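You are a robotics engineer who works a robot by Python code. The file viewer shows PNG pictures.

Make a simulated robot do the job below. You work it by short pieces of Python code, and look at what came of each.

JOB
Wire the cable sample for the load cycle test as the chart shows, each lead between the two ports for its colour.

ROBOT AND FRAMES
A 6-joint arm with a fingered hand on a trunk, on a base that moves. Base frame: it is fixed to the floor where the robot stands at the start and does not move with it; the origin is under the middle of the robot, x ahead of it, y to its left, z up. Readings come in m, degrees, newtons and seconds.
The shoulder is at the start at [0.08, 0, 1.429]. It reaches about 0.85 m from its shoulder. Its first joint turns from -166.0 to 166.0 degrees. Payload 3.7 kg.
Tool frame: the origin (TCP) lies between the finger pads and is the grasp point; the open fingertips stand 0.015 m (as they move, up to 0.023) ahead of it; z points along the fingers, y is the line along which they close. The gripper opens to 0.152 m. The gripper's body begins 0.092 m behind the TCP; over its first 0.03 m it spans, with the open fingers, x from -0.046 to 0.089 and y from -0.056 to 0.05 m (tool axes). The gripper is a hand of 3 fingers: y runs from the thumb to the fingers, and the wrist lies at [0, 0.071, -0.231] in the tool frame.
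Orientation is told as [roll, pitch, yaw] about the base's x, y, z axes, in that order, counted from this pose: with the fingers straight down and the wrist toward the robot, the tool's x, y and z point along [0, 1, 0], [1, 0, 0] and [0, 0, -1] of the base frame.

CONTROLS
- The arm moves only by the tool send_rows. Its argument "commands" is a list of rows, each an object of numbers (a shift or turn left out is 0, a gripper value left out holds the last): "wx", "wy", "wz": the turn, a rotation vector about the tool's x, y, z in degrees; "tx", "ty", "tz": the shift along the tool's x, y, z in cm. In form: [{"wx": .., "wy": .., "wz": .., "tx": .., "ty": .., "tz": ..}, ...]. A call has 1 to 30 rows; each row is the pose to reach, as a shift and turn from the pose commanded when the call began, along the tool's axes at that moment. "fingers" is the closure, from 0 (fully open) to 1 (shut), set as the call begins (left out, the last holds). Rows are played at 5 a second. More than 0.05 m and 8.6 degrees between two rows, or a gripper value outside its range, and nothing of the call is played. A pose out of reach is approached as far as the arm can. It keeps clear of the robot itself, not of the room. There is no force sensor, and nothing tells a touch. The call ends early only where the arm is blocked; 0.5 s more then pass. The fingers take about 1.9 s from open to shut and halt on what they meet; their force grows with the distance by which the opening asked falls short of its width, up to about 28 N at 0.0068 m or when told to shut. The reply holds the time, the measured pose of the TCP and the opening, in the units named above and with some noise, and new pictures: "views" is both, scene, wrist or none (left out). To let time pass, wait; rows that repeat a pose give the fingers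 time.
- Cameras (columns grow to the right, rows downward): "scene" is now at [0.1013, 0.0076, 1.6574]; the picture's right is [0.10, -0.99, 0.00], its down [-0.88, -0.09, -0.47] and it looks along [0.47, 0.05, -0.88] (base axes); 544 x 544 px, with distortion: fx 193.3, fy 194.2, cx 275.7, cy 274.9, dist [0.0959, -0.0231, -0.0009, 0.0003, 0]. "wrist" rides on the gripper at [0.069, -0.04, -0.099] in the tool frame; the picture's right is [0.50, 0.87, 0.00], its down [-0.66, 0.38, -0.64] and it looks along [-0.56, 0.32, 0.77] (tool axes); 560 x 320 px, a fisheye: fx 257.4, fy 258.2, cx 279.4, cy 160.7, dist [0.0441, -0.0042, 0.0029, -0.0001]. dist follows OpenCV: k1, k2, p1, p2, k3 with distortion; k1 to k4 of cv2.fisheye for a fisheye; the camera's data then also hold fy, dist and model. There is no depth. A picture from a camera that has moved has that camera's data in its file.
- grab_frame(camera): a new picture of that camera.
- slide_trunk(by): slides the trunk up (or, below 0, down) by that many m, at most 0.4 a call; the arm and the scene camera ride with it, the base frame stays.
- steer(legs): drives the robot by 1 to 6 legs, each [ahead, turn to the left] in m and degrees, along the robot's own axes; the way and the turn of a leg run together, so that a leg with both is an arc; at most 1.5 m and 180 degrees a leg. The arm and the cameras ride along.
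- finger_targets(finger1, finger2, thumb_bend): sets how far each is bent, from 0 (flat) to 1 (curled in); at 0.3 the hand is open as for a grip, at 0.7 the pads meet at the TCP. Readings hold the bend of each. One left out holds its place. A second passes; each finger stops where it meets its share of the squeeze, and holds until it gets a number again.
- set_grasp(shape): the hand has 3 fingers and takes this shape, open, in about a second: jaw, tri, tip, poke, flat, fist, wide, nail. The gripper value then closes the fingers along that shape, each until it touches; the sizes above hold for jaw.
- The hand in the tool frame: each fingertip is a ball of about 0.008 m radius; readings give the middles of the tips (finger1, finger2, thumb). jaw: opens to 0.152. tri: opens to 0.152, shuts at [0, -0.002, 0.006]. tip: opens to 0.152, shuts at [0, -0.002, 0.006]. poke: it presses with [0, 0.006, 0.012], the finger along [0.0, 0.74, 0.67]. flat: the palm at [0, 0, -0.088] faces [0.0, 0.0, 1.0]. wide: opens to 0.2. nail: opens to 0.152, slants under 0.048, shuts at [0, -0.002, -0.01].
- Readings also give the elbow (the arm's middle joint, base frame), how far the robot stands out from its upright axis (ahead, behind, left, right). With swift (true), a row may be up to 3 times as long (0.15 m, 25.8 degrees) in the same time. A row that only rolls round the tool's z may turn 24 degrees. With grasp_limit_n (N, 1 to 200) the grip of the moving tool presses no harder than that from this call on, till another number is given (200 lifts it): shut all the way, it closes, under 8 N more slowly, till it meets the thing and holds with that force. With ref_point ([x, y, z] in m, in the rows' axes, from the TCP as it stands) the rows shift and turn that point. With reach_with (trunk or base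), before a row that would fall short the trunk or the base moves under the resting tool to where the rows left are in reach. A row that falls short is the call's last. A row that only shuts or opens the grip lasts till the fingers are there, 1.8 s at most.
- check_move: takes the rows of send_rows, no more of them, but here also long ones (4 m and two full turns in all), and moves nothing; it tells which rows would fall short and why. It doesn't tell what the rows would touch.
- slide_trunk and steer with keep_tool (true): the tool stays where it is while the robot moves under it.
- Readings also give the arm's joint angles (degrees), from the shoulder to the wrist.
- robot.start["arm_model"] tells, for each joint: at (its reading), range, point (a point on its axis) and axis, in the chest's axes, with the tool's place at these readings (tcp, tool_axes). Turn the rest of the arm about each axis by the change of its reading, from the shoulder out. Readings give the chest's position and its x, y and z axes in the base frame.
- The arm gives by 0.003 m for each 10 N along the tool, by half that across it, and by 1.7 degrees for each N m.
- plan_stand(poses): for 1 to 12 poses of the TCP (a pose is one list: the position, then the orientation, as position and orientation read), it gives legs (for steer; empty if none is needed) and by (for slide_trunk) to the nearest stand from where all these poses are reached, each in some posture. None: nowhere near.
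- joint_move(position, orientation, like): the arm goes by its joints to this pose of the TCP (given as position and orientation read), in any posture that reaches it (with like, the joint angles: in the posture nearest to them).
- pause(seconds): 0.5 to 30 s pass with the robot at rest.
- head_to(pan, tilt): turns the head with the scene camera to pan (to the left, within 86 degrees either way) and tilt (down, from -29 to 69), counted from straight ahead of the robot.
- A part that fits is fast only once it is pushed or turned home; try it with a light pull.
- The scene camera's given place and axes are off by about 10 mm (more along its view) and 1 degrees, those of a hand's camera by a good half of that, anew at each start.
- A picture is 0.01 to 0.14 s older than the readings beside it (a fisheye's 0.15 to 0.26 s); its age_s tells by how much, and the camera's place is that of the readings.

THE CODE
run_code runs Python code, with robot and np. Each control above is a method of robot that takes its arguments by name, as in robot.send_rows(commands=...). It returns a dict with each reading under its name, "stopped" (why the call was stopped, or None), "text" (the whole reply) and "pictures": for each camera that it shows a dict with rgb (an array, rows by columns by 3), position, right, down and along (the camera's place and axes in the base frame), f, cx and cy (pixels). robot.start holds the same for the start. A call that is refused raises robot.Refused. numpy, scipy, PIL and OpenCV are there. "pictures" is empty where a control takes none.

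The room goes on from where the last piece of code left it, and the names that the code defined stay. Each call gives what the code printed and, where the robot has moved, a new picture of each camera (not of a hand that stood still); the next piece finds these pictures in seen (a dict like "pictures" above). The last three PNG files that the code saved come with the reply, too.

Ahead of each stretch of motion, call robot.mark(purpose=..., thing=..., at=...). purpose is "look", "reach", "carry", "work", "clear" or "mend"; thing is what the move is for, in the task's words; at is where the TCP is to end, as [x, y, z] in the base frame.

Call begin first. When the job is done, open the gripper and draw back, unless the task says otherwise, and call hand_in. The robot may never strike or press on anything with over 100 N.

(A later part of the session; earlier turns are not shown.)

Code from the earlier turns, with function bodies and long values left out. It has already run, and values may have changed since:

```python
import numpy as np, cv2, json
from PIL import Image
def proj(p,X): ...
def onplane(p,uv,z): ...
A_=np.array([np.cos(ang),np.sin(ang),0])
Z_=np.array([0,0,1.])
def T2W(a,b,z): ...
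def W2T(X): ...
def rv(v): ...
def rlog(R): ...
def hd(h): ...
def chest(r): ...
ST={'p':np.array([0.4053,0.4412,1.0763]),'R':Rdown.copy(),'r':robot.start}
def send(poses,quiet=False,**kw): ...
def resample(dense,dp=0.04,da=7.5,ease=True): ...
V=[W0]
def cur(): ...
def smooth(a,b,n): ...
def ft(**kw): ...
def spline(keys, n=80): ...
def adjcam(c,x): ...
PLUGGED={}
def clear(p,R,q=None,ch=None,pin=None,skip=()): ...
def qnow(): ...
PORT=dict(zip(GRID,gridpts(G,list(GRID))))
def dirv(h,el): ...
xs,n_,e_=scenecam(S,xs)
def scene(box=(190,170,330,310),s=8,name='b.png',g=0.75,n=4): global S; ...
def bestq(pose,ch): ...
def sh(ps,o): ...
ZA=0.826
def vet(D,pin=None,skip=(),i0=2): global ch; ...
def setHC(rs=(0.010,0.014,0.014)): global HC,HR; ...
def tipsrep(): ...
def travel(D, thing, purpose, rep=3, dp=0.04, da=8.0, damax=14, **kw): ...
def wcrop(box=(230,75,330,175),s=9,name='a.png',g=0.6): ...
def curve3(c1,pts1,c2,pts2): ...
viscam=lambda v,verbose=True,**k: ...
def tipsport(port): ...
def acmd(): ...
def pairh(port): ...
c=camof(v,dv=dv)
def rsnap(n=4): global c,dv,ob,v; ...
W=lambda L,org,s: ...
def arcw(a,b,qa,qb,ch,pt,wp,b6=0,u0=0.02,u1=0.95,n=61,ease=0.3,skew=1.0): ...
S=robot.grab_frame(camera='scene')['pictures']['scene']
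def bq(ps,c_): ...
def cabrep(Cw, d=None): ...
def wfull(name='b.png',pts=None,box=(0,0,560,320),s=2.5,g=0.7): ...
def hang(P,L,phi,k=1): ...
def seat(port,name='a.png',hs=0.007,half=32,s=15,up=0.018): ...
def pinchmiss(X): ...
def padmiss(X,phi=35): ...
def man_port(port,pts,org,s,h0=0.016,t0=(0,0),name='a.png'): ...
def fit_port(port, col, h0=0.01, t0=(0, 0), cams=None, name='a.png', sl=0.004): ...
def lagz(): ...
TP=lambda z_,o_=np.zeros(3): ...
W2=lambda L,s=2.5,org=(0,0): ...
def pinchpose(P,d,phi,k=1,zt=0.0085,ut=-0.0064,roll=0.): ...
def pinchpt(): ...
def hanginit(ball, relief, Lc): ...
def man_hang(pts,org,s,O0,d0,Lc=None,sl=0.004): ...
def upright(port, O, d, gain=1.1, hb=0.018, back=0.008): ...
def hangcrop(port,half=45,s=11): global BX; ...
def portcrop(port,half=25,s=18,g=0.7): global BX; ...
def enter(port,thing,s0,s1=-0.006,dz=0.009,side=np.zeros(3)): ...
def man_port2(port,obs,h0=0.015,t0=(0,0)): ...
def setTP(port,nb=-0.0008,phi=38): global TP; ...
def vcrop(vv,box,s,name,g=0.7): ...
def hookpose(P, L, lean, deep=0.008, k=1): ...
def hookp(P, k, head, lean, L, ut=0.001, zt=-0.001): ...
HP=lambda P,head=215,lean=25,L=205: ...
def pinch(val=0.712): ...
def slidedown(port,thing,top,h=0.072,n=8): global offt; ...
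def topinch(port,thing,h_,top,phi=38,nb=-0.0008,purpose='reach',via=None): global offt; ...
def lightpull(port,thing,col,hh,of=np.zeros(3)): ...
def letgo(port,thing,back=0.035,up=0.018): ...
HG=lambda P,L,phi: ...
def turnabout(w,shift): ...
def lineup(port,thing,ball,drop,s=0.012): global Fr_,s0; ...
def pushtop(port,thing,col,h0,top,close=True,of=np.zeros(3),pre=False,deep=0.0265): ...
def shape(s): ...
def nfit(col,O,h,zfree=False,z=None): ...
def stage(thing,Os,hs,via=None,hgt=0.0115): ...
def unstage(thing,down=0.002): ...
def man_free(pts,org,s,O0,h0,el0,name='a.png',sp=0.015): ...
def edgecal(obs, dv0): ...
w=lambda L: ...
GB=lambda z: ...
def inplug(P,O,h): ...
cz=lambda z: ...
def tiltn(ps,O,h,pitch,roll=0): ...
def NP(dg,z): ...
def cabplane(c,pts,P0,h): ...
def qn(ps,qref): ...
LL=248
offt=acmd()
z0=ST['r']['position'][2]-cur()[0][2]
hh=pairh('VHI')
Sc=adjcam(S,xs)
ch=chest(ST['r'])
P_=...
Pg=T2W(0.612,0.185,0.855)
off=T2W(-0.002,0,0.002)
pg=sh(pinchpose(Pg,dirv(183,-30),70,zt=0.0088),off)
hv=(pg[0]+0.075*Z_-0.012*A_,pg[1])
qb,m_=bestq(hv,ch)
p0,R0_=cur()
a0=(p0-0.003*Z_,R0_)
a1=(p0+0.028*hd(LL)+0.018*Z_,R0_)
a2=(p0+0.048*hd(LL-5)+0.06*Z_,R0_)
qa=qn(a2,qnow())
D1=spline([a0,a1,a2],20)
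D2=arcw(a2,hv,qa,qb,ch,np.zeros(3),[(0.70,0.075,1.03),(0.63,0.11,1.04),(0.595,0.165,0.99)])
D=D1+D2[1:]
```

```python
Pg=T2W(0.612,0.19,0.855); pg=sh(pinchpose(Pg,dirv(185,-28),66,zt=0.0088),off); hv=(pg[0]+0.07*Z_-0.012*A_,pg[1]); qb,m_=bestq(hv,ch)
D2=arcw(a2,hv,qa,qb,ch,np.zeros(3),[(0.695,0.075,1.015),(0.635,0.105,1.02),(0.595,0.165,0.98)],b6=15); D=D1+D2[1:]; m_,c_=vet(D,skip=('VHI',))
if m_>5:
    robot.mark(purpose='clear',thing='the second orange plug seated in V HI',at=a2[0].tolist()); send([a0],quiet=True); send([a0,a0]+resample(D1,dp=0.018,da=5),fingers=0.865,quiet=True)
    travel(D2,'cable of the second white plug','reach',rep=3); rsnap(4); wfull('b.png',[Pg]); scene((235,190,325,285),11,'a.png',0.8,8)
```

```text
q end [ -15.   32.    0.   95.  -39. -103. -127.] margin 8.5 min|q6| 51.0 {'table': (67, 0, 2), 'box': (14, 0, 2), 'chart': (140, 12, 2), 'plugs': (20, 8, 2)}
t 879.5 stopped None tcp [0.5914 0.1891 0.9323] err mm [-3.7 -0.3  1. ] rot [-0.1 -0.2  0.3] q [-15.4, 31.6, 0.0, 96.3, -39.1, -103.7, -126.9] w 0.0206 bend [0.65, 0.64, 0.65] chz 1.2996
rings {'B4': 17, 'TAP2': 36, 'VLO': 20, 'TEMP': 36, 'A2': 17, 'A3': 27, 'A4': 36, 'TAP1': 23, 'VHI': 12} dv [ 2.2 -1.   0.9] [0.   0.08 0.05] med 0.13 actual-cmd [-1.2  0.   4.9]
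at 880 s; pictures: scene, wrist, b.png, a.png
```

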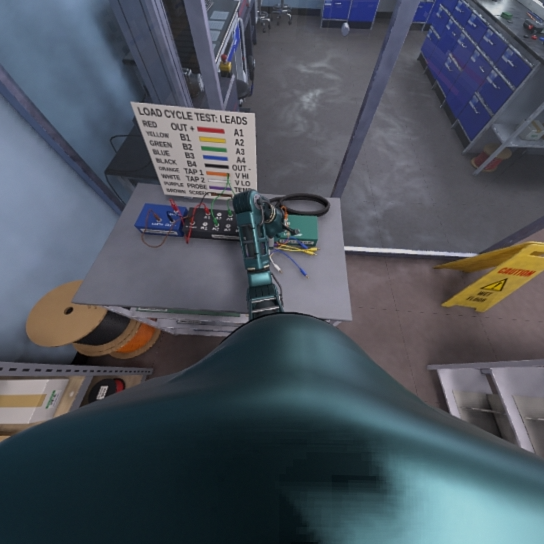

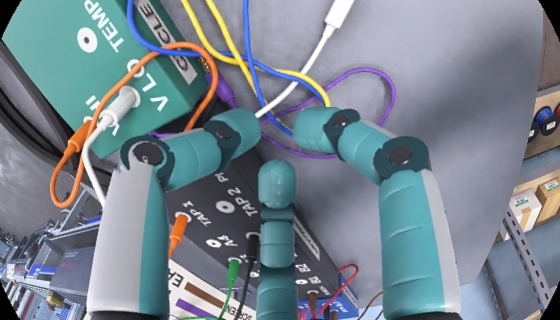

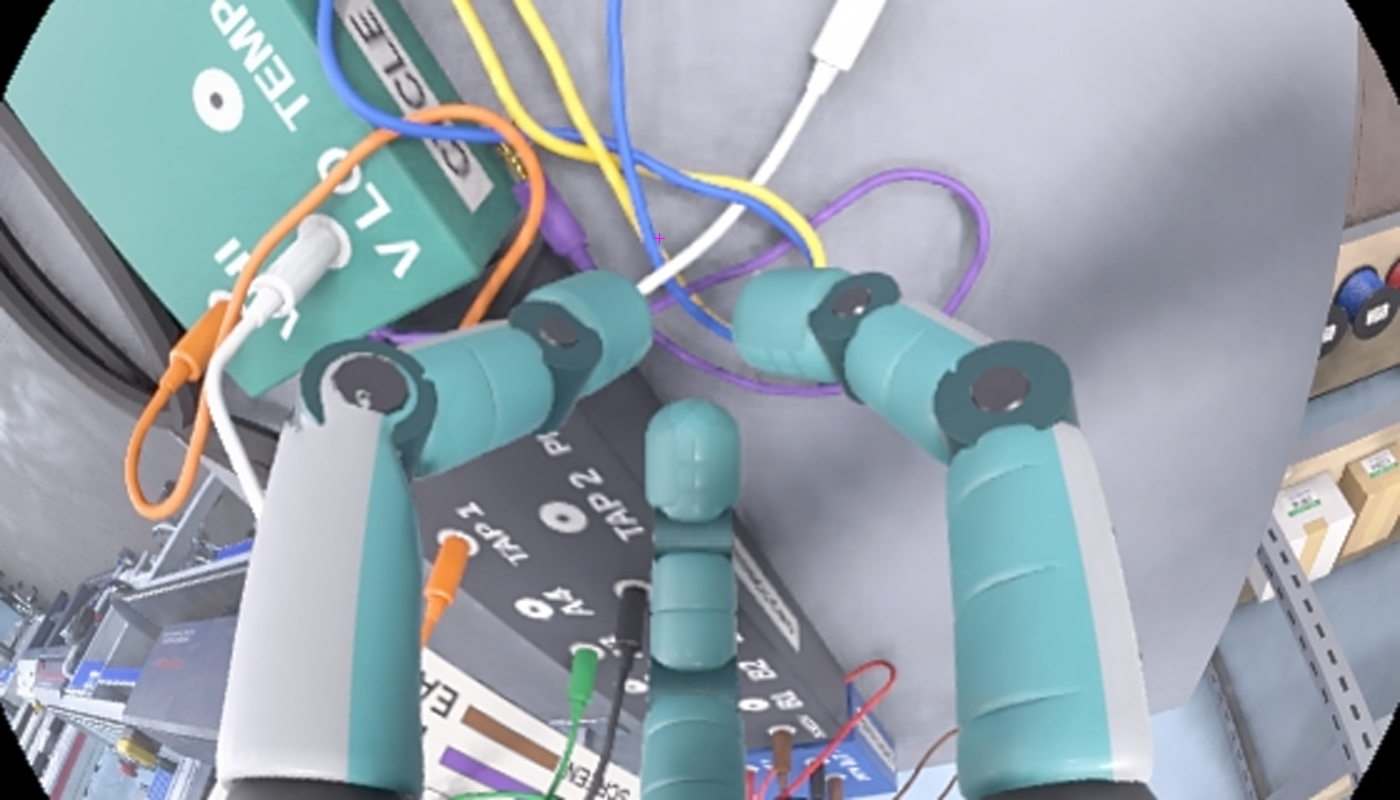

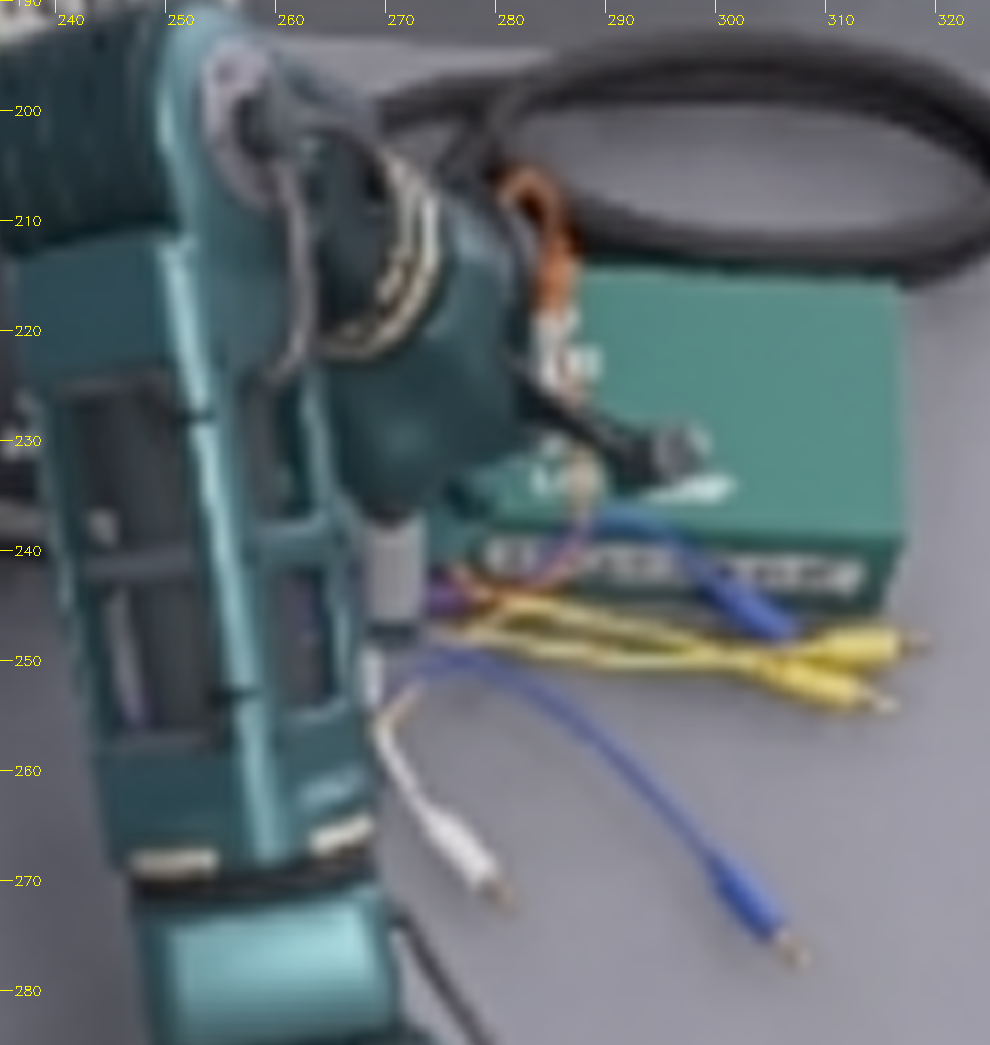

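```python
dpx=proj(Sc,PORT['PROBE'])[0]-np.array(W([(302,397)],(240,195),12))[0]; print(dpx)
ps_=np.array(W([(470,895),(410,830),(380,785),(358,742),(345,690),(345,600),(350,520),(365,460),(378,425)],(240,195),12))+dpx
pw=W2([(820,80),(800,118),(770,168),(728,220),(700,248),(670,272),(645,288)])
C3=curve3(c,pw,Sc,ps_); print(C3.round(4)); print(np.cumsum(np.r_[0.0383,np.linalg.norm(np.diff(C3[:,:3],axis=0),axis=1)]).round(4)); cA=c; wcrop((230,20,350,140),8,'a.png',0.9)
```

```text
[-0.0424 -0.1574]
[[0.551  0.1708 0.8268 0.0449]
 [0.561  0.1794 0.8294 0.0496]
 [0.5752 0.1892 0.836  0.0278]
 [0.5924 0.1966 0.8461 0.0219]
 [0.6019 0.1978 0.8555 0.0665]
 [0.6113 0.1981 0.8632 0.0547]
 [0.6202 0.1993 0.8649 0.0619]]
[0.0383 0.0518 0.0702 0.0914 0.1049 0.117  0.1261]
at 880 s; pictures: a.png
```

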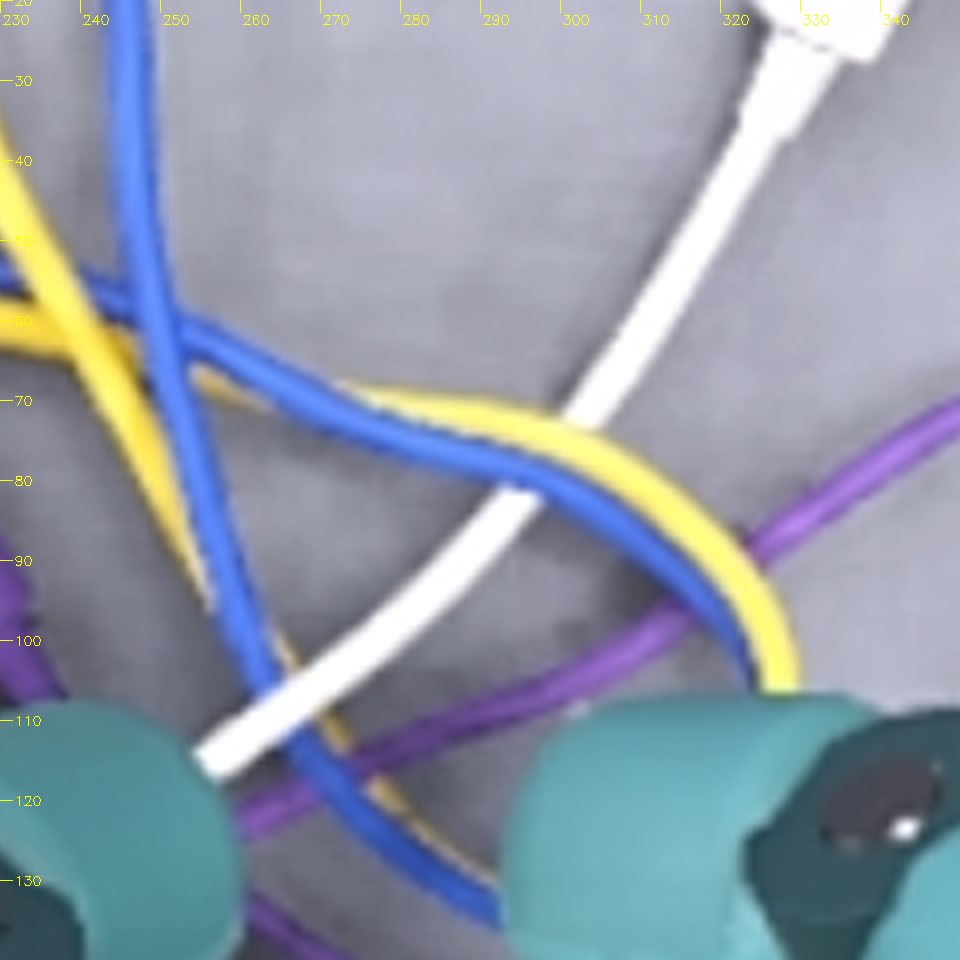

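```python
Cw=np.array([T2W(*x[:3]) for x in C3]); Cw[6]=T2W(0.6202,0.1987,0.868); Pg=T2W(0.6135,0.1983,0.8637); off=acmd(); off[2]=0.004
pg=sh(pinchpose(Pg,dirv(184,-33),64,zt=0.0088),off); pg=(pg[0]+0.003*Z_,pg[1]); ov=(pg[0]+0.03*Z_-0.003*A_,pg[1]); D=spline([cur(),ov,pg]); m_,c_=vet(D)
if m_>5:
    robot.mark(purpose='reach',thing='cable of the second white plug',at=pg[0].tolist()); send(resample(D,dp=0.014,da=3)+[pg]*2); rsnap(4); cabrep(Cw); wfull('b.png',Cw); wcrop((230,100,340,200),9,'a.png',0.9)
```

```text
q end [ -16.   29.    0.   86.  -39.  -92. -116.] margin 12.1 min|q6| 92.0 {'table': (30, 0, 79), 'box': (13, 14, 78), 'chart': (190, 10, 68), 'plugs': (54, 16, 77)}
t 881.3 stopped None tcp [0.6023 0.1981 0.8717] err mm [-5.   0.4  1. ] rot [-0.1 -0.1  0.4] q [-16.3, 27.6, 0.0, 88.4, -38.8, -92.9, -116.7] w 0.0206 bend [0.65, 0.64, 0.65] chz 1.2996
rings {'B1': 35, 'B2': 12, 'B4': 12, 'TAP2': 36, 'PROBE': 26, 'VLO': 25, 'TEMP': 36, 'A3': 21, 'A4': 36, 'TAP1': 13} dv [ 2.4 -2.2  0.3] [0.01 0.03 0.04] med 0.13 actual-cmd [-1.6 -1.1  4.6]
cable from pair middle: side 0.7 above -4.8 | tip heights over table [47.2 51.4 50.9] dist [np.float64(18.3), np.float64(16.7), np.float64(18.1)]
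at 881 s; pictures: scene, wrist, b.png, a.png
```

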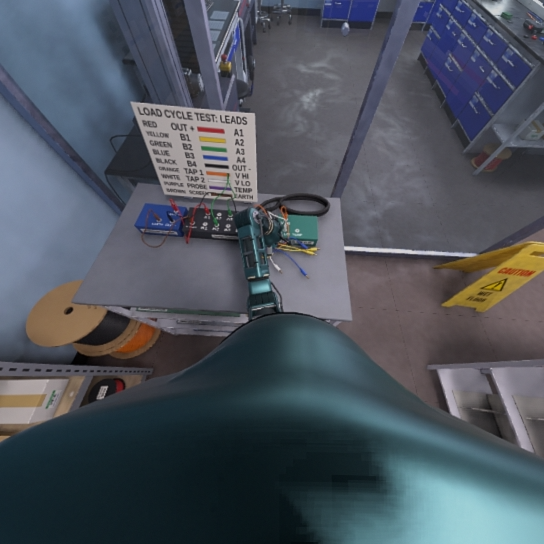

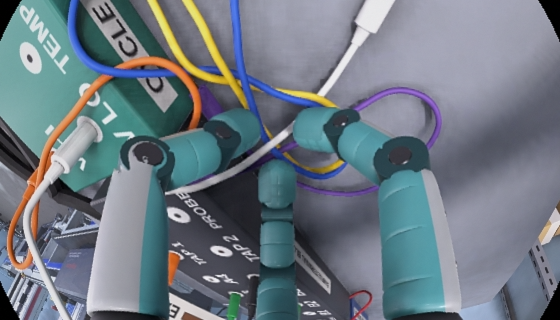

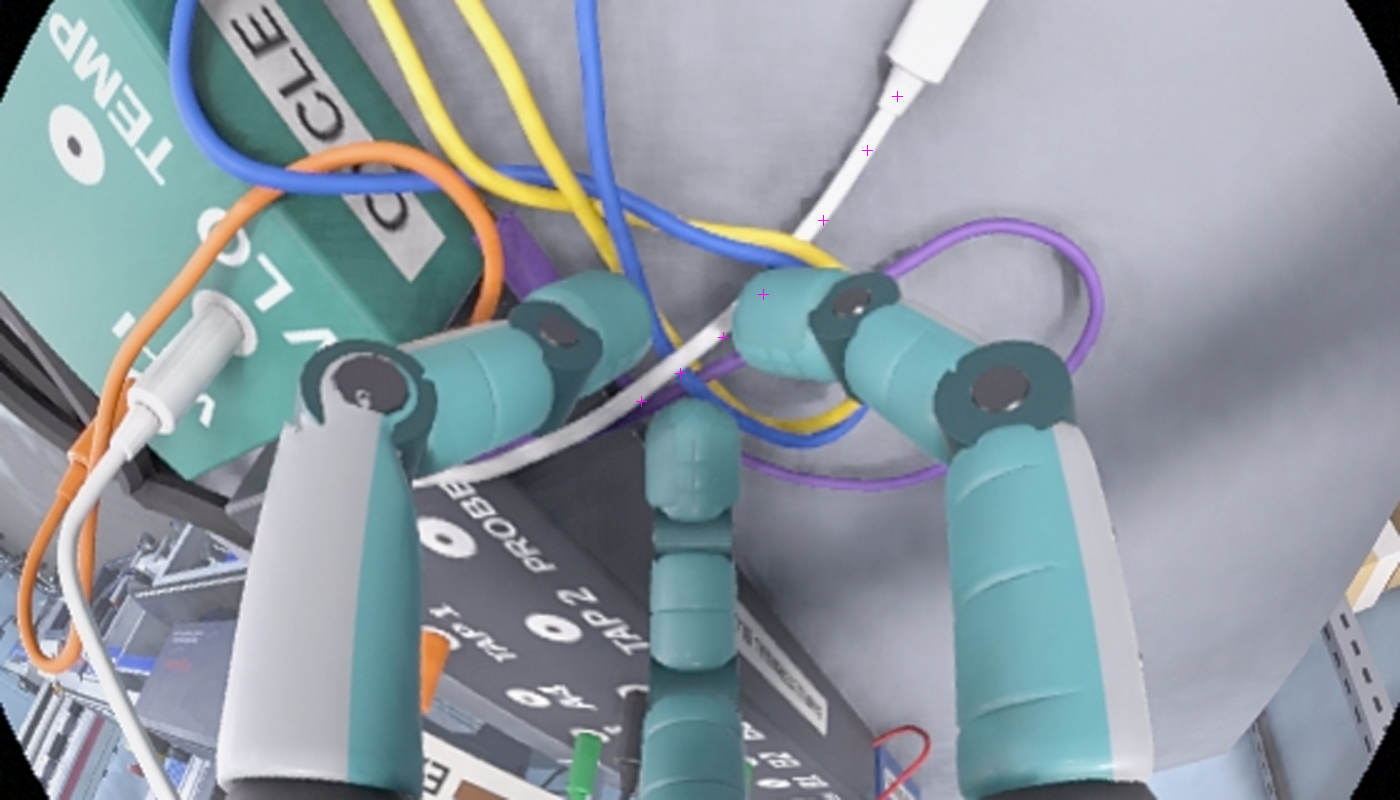

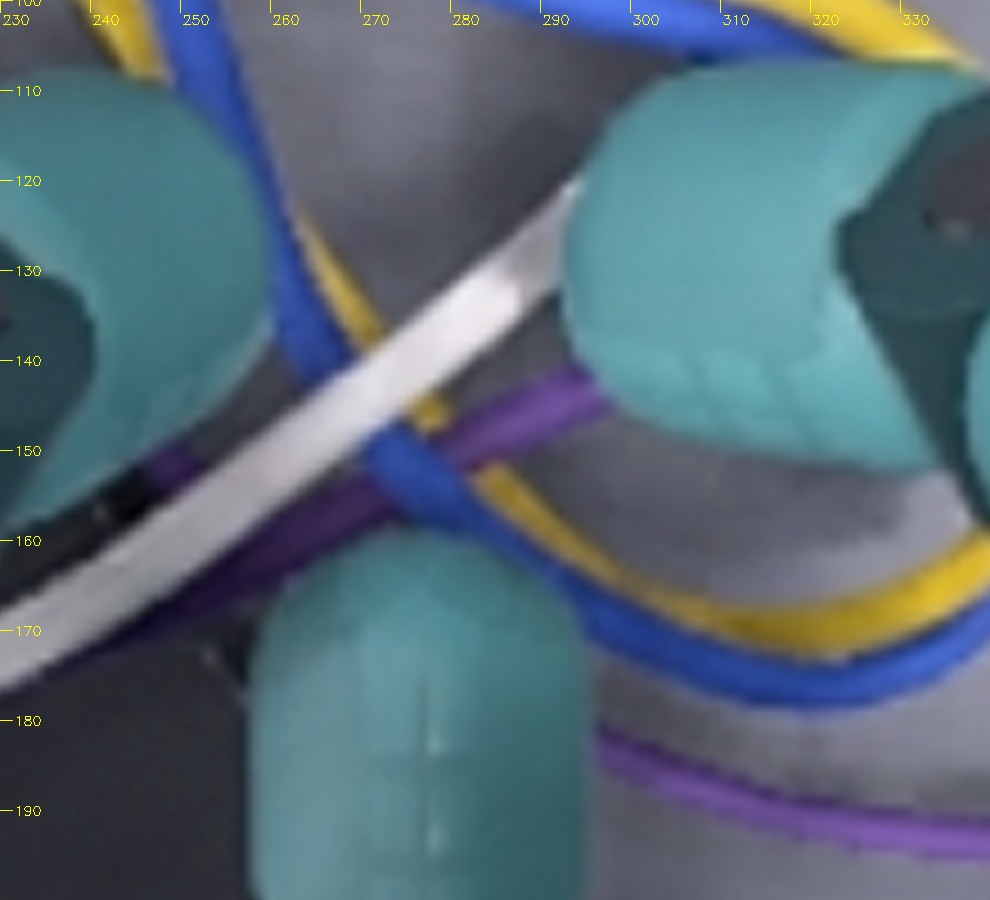

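```python
pn=W([(575,205),(490,293),(400,370),(300,445),(200,522),(100,592),(0,652)],(230,100),9)
pw=W([(480,530),(420,595),(360,655),(290,710),(215,758)],(230,20),8)
C5=curve3(cA,pw,c,pn); print(C5.round(4)); Cw=np.array([T2W(*x[:3]) for x in C5]); cabrep(Cw)
```

```text
[[0.5881 0.1863 0.8666 9.997 ]
 [0.6028 0.2029 0.8383 0.1476]
 [0.61   0.2045 0.8434 0.104 ]
 [0.6171 0.2043 0.8501 0.063 ]
 [0.6234 0.2022 0.8584 0.1807]]
cable from pair middle: side 2.6 above -13.9 | tip heights over table [47.2 51.4 50.9] dist [np.float64(8.7), np.float64(19.7), np.float64(25.4)]
at 881 s; pictures: none, as the robot has not moved
```

```python
cV=viscam(V[-3])[0]; pv=W2([(262,358),(290,380),(345,428),(375,445),(410,456),(450,460),(500,460)],5,(280,130))
pn2=W2([(735,312),(700,338),(670,362),(640,388),(600,418),(560,441),(520,460),(480,472),(430,482)])
C6=curve3(c,pn2,cV,pv); print(C6.round(4)); print(curve3(cA,pw[2:],cV,pv).round(4)); print(curve3(c,pn2,Sc,ps_).round(4))
```

```text
rings {'B3': 9, 'B4': 9, 'PROBE': 13, 'TEMP': 25, 'VHI': 17} dv [ 2.9 -2.1 -0. ] [0.06 0.05 0.2 ] med 0.2 actual-cmd [ 0.4 -2.9  0.2]
[[0.5996 0.198  0.8473 9.257 ]
 [0.6071 0.1971 0.8544 3.458 ]
 [0.6136 0.197  0.8599 0.4998]
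 [0.6207 0.1979 0.8646 0.5651]
 [0.6305 0.199  0.8693 0.197 ]
 [0.6398 0.1987 0.8737 0.2084]
 [0.6511 0.1994 0.8756 0.0339]
 [0.6636 0.1994 0.876  0.0721]
 [0.6765 0.196  0.8789 1.2999]]
[[0.6064 0.1989 0.8552 2.1778]
 [0.6135 0.1994 0.8601 0.5386]
 [0.6207 0.1989 0.8649 0.7685]]
[[0.599  0.197  0.8488 0.0674]
 [0.6077 0.1981 0.8529 0.0031]
 [0.6151 0.199  0.857  0.0628]
 [0.6215 0.199  0.8632 0.0564]
 [0.6305 0.199  0.8693 0.0582]
 [0.6409 0.1997 0.8724 0.027 ]
 [0.6511 0.1994 0.8756 0.1   ]
 [0.661  0.1975 0.8782 0.0125]
 [0.6751 0.1951 0.8799 0.0147]]
at 881 s; pictures: none, as the robot has not moved
```

```python
C7=curve3(c,pn2,Sc,ps_); Cw=np.array([T2W(*x) for x in (0.5*(C6[:,:3]+C7[:,:3]))[:8]]); sv,ab,n_=cabrep(Cw)
sft=sv+(ab+0.0017)*n_; tg=(cur()[0]+sft,cur()[1]); print(W2T(sft))
send(smooth(cur(),tg,3)+[tg]); ft(finger2=0.682,thumb_bend=0.68); rsnap(4); cabrep(Cw); wcrop((230,100,340,200),9,'a.png',0.9)
```

```text
cable from pair middle: side 0.3 above -8.9 | tip heights over table [47.2 51.4 50.9] dist [np.float64(22.3), np.float64(18.7), np.float64(19.2)]
[ 0.004   0.0007 -0.006 ]
t 882.1 stopped None tcp [0.6071 0.1981 0.8651] err mm [-4.2 -0.3  0.4] rot [-0.1 -0.1  0.4] q [-16.3, 28.1, 0.0, 86.2, -38.8, -91.6, -115.7] w 0.0206 bend [0.65, 0.65, 0.65] chz 1.2996
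t 883.0 stopped None tcp [0.6071 0.1981 0.8653] err mm [-4.2 -0.3  0.6] rot [-0.1 -0.1  0.4] q [-16.3, 28.1, 0.0, 86.2, -38.8, -91.6, -115.7] w 0.0121 bend [0.65, 0.68, 0.68] chz 1.2996
tips r,z [(0.019, 0.006), (0.0127, 0.0052), (0.0114, 0.0056)]
rings {'B1': 14, 'B2': 11, 'B4': 13, 'TAP2': 36, 'PROBE': 17, 'VLO': 26, 'TEMP': 32, 'A3': 21, 'A4': 36, 'TAP1': 12, 'VHI': 3} dv [ 2.8 -1.   1.1] [0.06 0.04 0.08] med 0.11 actual-cmd [-0.7 -0.8  4.6]
cable from pair middle: side -0.3 above -2.9 | tip heights over table [41.2 45.2 44.6] dist [np.float64(14.6), np.float64(11.0), np.float64(10.3)]
at 883 s; pictures: scene, wrist, a.png
```

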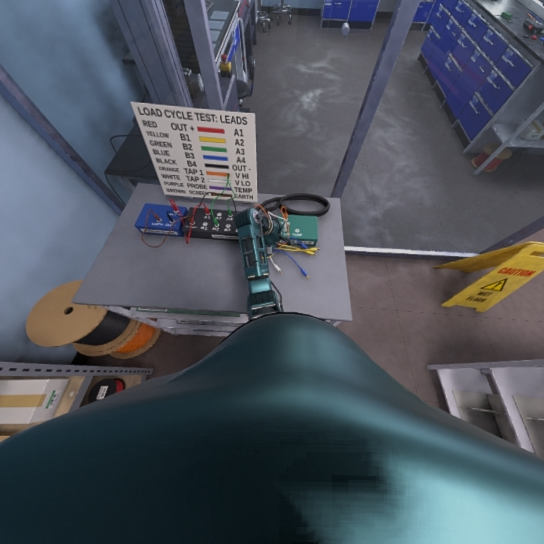

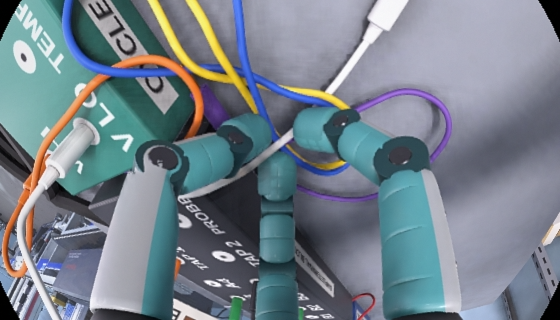

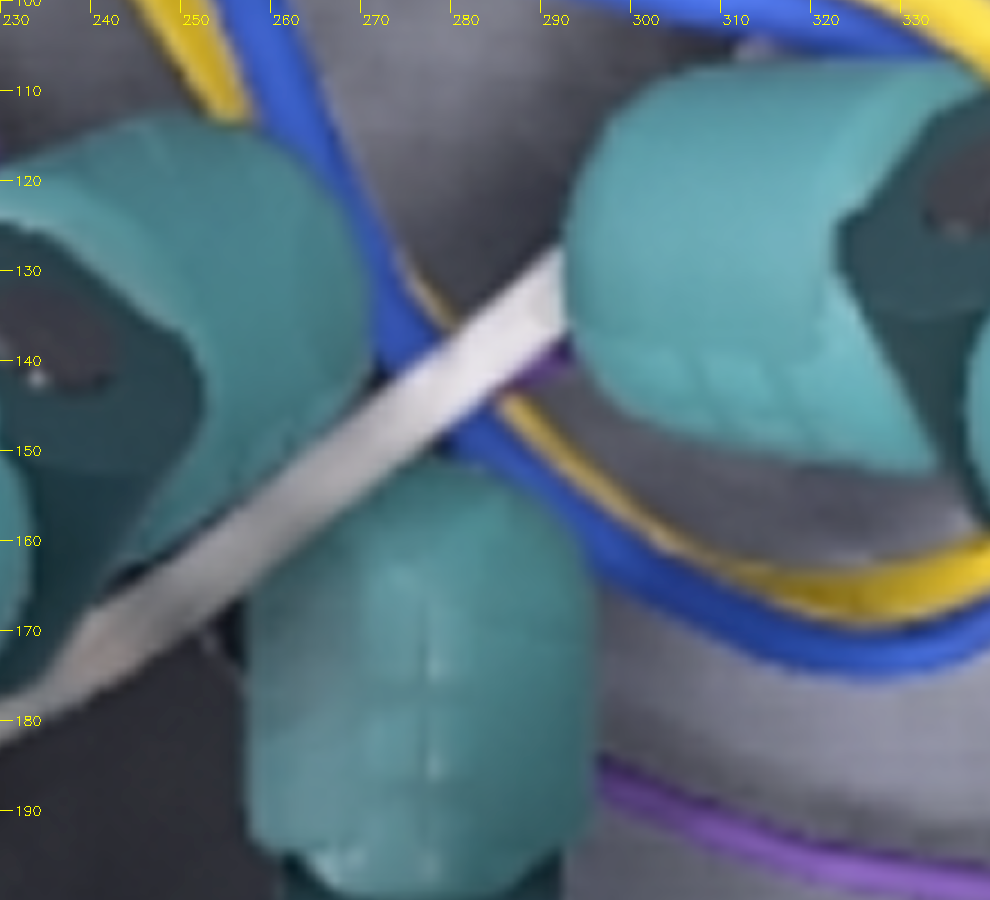

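```python
g_=pinch(); LL=192; Lc=0.122
if g_>0.0156:
    off=T2W(-0.002,-0.001,0.003); tg=sh(hang(PORT['TAP2']+(Lc+0.016+0.028)*Z_,LL,54),off); setHC((0.018,0.010,0.010)); p0,R0_=cur(); w=rlog(tg[1]@R0_.T)
    k1=(p0+T2W(0.016,0.004,0.05),rv(0.2*w)@R0_); k2=(p0+T2W(0.030,0.015,0.115),rv(0.5*w)@R0_); D=spline([cur(),k1,k2]); m_,c_=vet(D)
    robot.mark(purpose='carry',thing='the second white plug',at=k2[0].tolist()); send(resample(D,dp=0.016,da=5)+[k2]); tipsrep()
rsnap(3); wfull('b.png')
```

```text
t 883.9 stopped None tcp [0.607  0.198  0.8652] err mm [-4.3 -0.4  0.5] rot [-0.1 -0.1  0.4] q [-16.3, 28.1, 0.0, 86.2, -38.8, -91.6, -115.7] w 0.0097 bend [0.65, 0.69, 0.7] chz 1.2996
tips r,z [(0.019, 0.006), (0.0104, 0.007), (0.0106, 0.0069)]
tips [[16.2, 9.9, 6.0], [-9.3, 4.7, 7.0], [-0.7, -10.6, 6.9]] gap 17.6
q end [ -18.   26.    0.  107.  -40.  -86. -116.] margin 24.2 min|q6| 86.0 {'table': (26, 0, 2), 'box': (11, 14, 6), 'chart': (170, 8, 78), 'plugs': (52, 16, 6)}
t 886.1 stopped None tcp [0.6375 0.212  0.9813] err mm [-3.8 -1.4  1.6] rot [ 0.1 -0.2  0.5] q [-17.6, 25.1, 0.0, 109.1, -40.0, -86.3, -116.4] w 0.0096 bend [0.65, 0.69, 0.7] chz 1.2996
tips [[16.2, 9.9, 6.0], [-9.3, 4.7, 7.0], [-0.7, -10.6, 6.9]] gap 17.6
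rings {'B1': 32, 'B2': 27, 'B3': 36, 'B4': 9, 'TAP2': 14, 'PROBE': 36, 'A2': 29, 'A3': 10, 'TAP1': 18, 'VHI': 11} dv [ 1.3 -1.1  0.6] [ 0.13 -0.06  0.12] med 0.14 actual-cmd [-2.  -2.5  3.9]
at 886 s; pictures: scene, wrist, b.png
```

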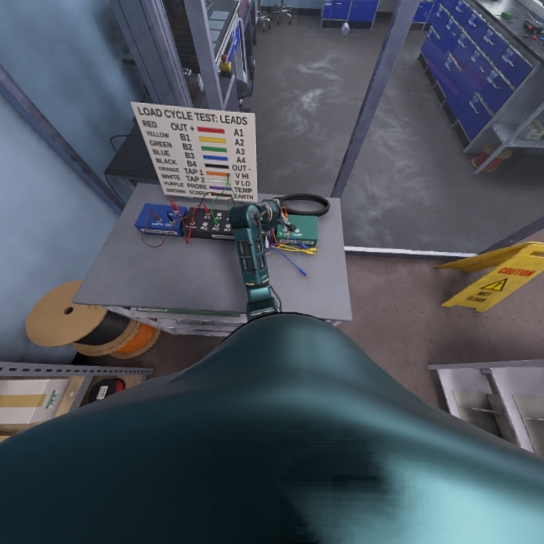

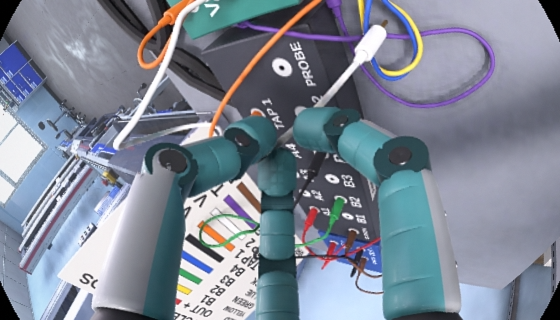

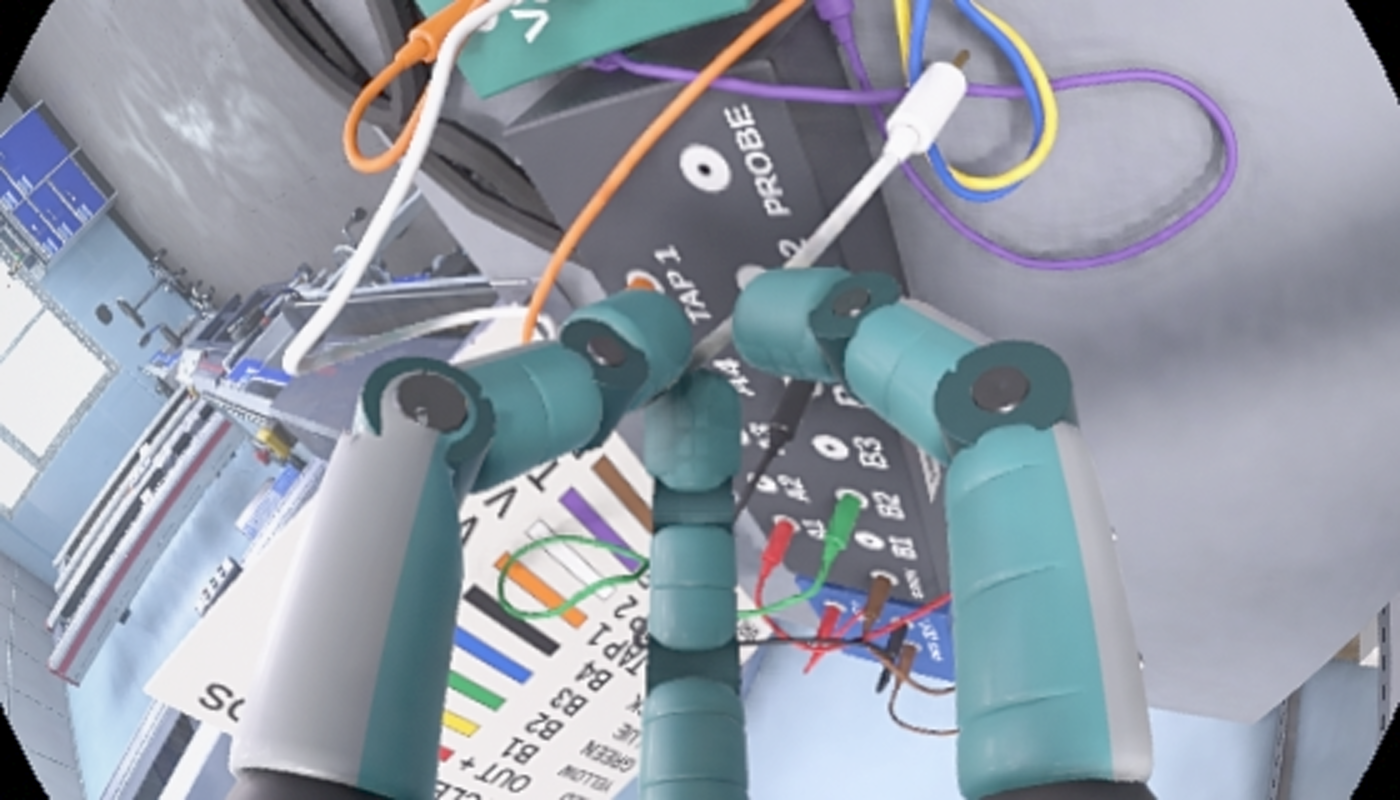

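```python
p0,R0_=cur(); w=rlog(tg[1]@R0_.T); k1=(p0+T2W(0.008,0.022,0.05),rv(0.5*w)@R0_); D=spline([cur(),k1,tg]); m_,c_=vet(D); print(W2T(tg[0]))
if m_>5:
    travel(D,'the second white plug to TAP 2','carry',rep=6,dp=0.016,da=5); tipsrep(); rsnap(4); wfull('b.png'); hangcrop('TAP2')
```

```text
q end [-24.  26.   0. 104. -50. -66. -97.] margin 29.0 min|q6| 66.0 {'table': (126, 22, 38), 'box': (85, 0, 2), 'chart': (107, 12, 79), 'plugs': (93, 12, 2)}
[0.6956 0.2775 1.0401]
t 889.3 stopped None tcp [0.6912 0.2779 1.0435] err mm [-4.4  0.4  3.4] rot [ 0.3 -0.4  0.4] q [-24.2, 24.8, 0.0, 105.8, -50.1, -66.4, -97.7] w 0.0096 bend [0.65, 0.69, 0.7] chz 1.2996
tips [[16.2, 9.9, 6.0], [-9.3, 4.7, 7.0], [0.6, -8.9, 6.9]] gap 16.8
rings {'B1': 7, 'B2': 26, 'B3': 36, 'B4': 27, 'TAP2': 21, 'A2': 23, 'A3': 26, 'A4': 14, 'TAP1': 8} dv [-0.6  0.4 -0.1] [ 0.21 -0.06  0.17] med 0.12 actual-cmd [-4.9 -0.3  3.6]
(np.int64(363), 0)
at 889 s; pictures: scene, wrist, b.png, a.png
```

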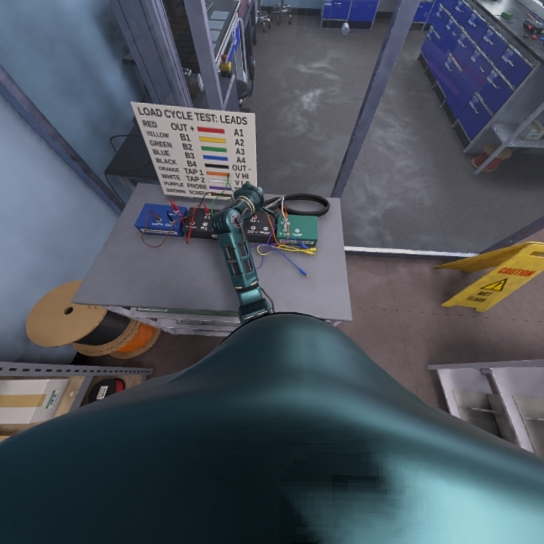

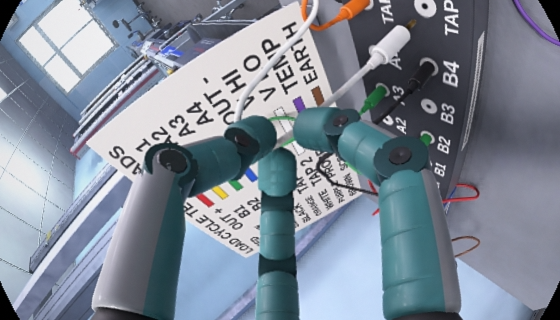

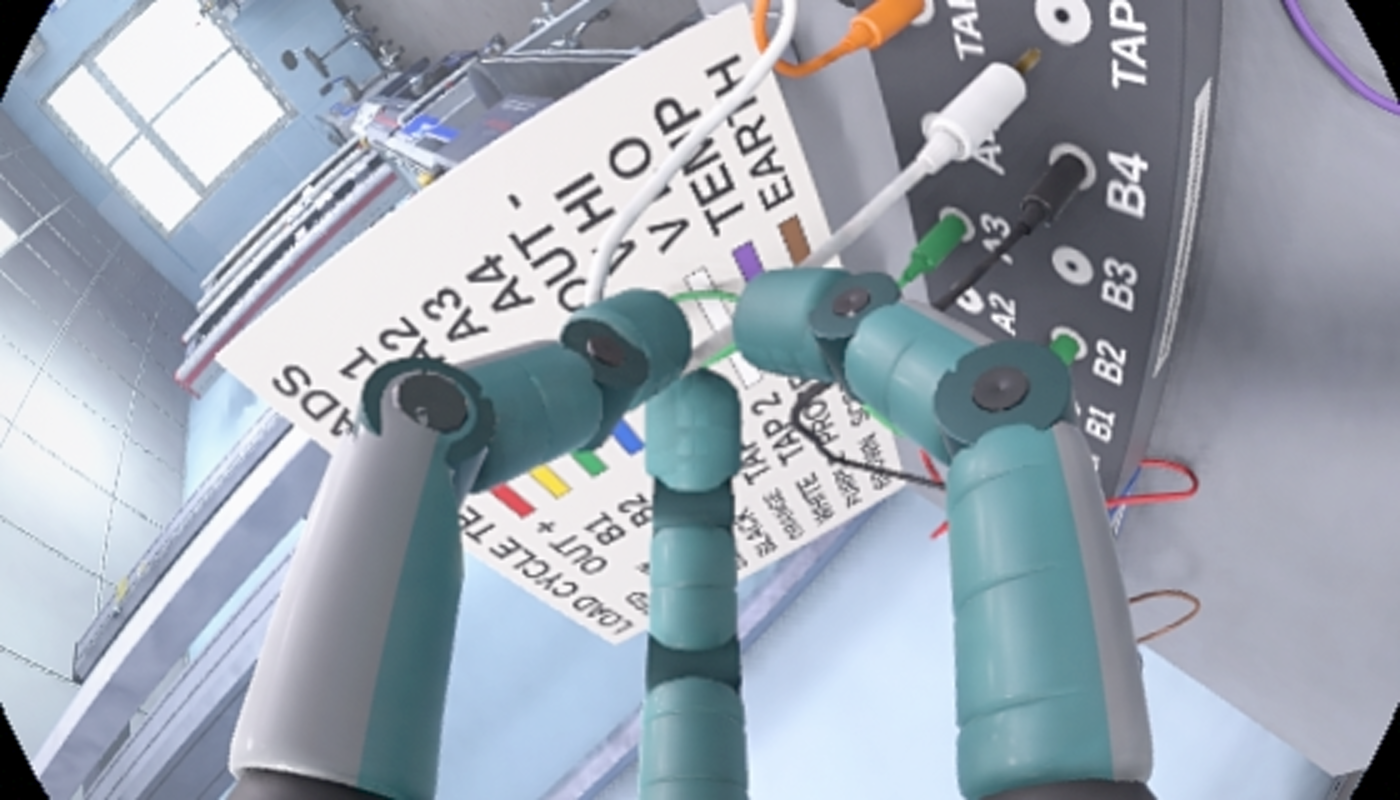

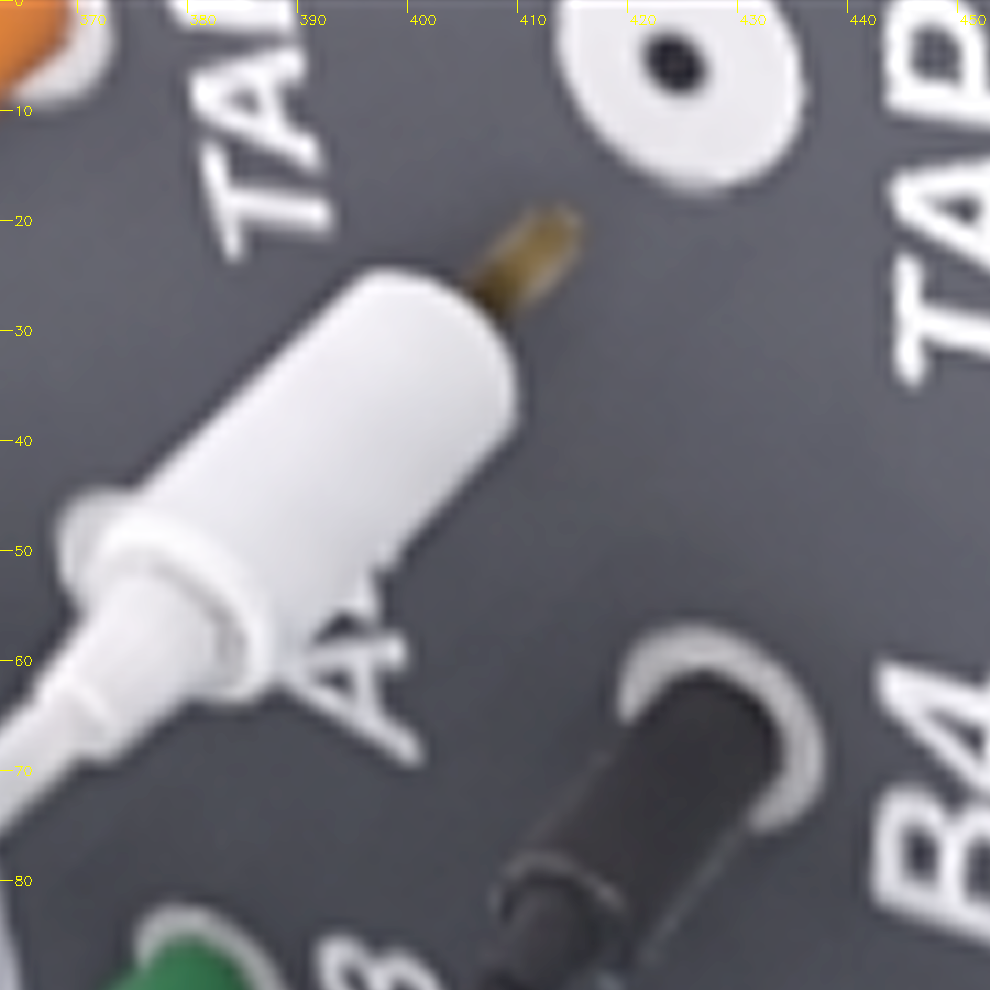

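```python
pts={'side':[(345,283),(240,385),(140,485),(510,432),(455,490),(405,545)],'front':[(385,268),(440,282),(490,320),(515,375)],'pin':[(475,277),(525,218),(520,305),(570,255)],'apex':[(572,210)],'back':[(200,697),(240,700)],'rel':[(100,760)]}
O,d=man_hang(pts,(363,0),11,PORT['TAP2']+0.045*Z_,-Z_,Lc=0.123,sl=0.005)
```

```text
manfit [-8.2  0.7  8.4 -3.7 -6.2] sd [1.1 0.4 1.4 1.5 1.5] rms 0.43
O [0.6917 0.2745 0.9264] from pinch [-0.0094 -0.005  -0.1165] 0.117 tilt [-2.1 -3.5]
at 889 s; pictures: a.png
```

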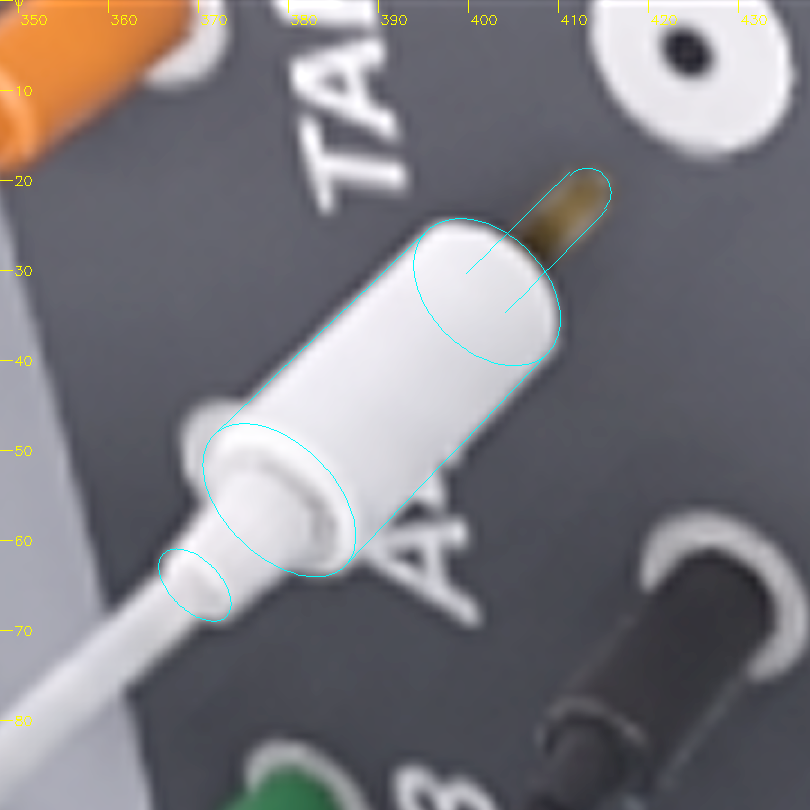

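```python
ball=proj(c,O+0.0162*d)[0]; drop=0.131; print(ball); lineup('TAP2','the second white plug',ball,drop,s=0.011)
```

```text
[413.2672  21.2101]
ball rel port [-7.2 -3.3 35.6] off the line [ -5.8 -10.   -8.6] ray [ 0.43  0.44 -0.79] s0 30.5
t 891.8 stopped None tcp [0.6935 0.2754 1.0176] err mm [-4.7 -0.7  1.6] rot [ 0.3 -0.4  0.4] q [-23.7, 22.9, 0.0, 102.8, -51.5, -63.0, -93.8] w 0.0096 bend [0.65, 0.69, 0.7] chz 1.2996
rings {'B3': 36, 'B4': 27, 'TAP2': 34, 'A3': 27, 'A4': 27, 'TAP1': 25} dv [-0.8 -0.9 -1.2] [0.16 0.02 0.16] med 0.11 actual-cmd [-4.3 -1.3  2.2]
(385, 1) port px [414.9  21.7]
at 892 s; pictures: scene, wrist, a.png
```

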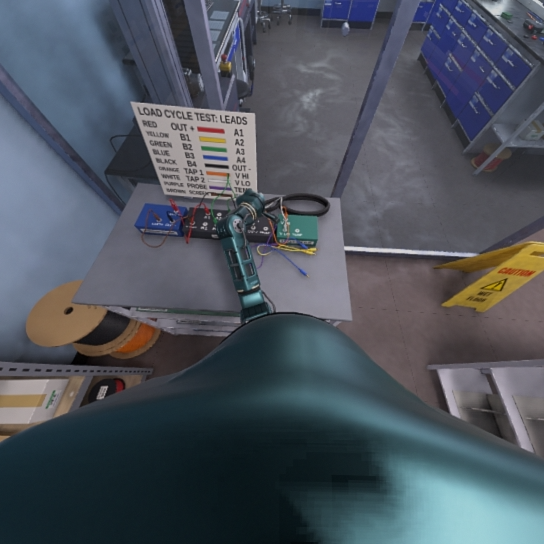

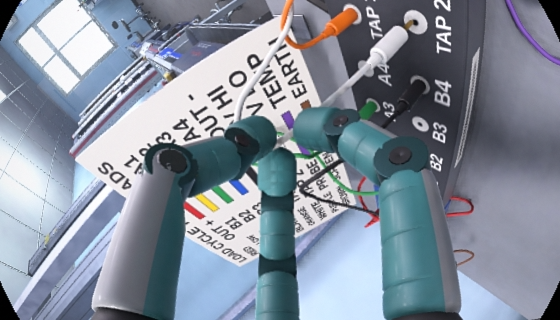

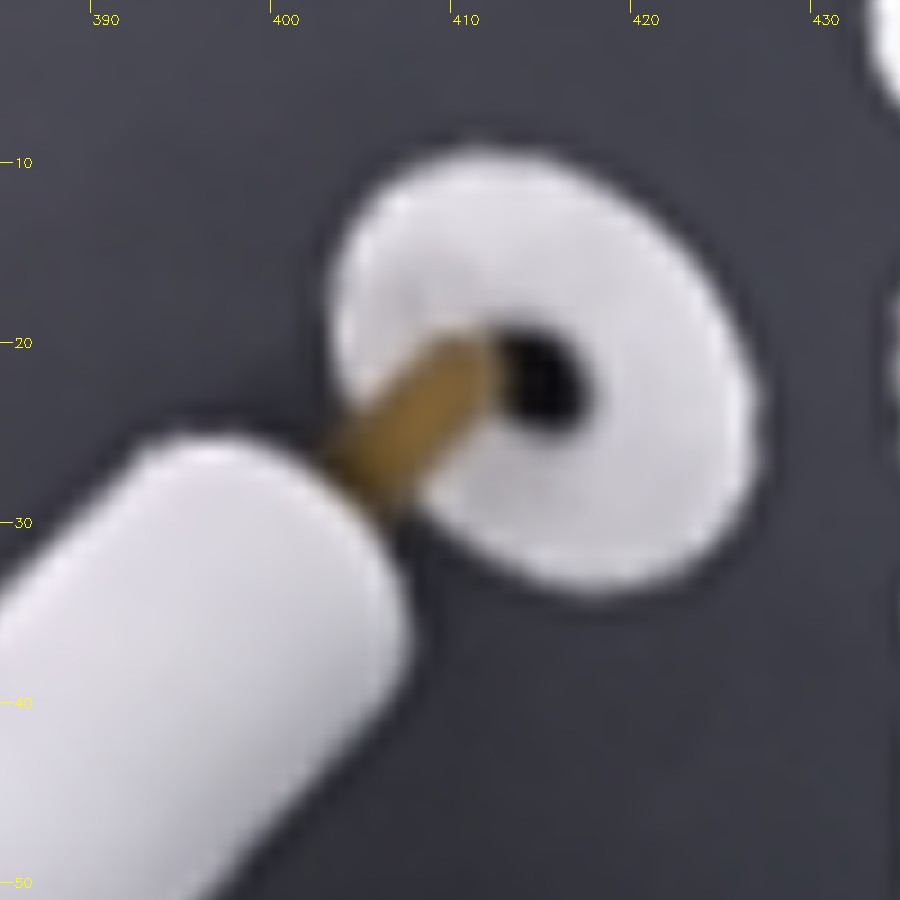

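```python
rsnap(4); portcrop('TAP2',g=1.0)
```

```text
rings {'B3': 36, 'B4': 27, 'TAP2': 33, 'A3': 27, 'A4': 27, 'TAP1': 25} dv [-0.8 -0.9 -1.2] [0.16 0.02 0.16] med 0.11 actual-cmd [-4.3 -1.3  2.2]
(385, 1) port px [414.9  21.7]
at 892 s; pictures: a.png
```

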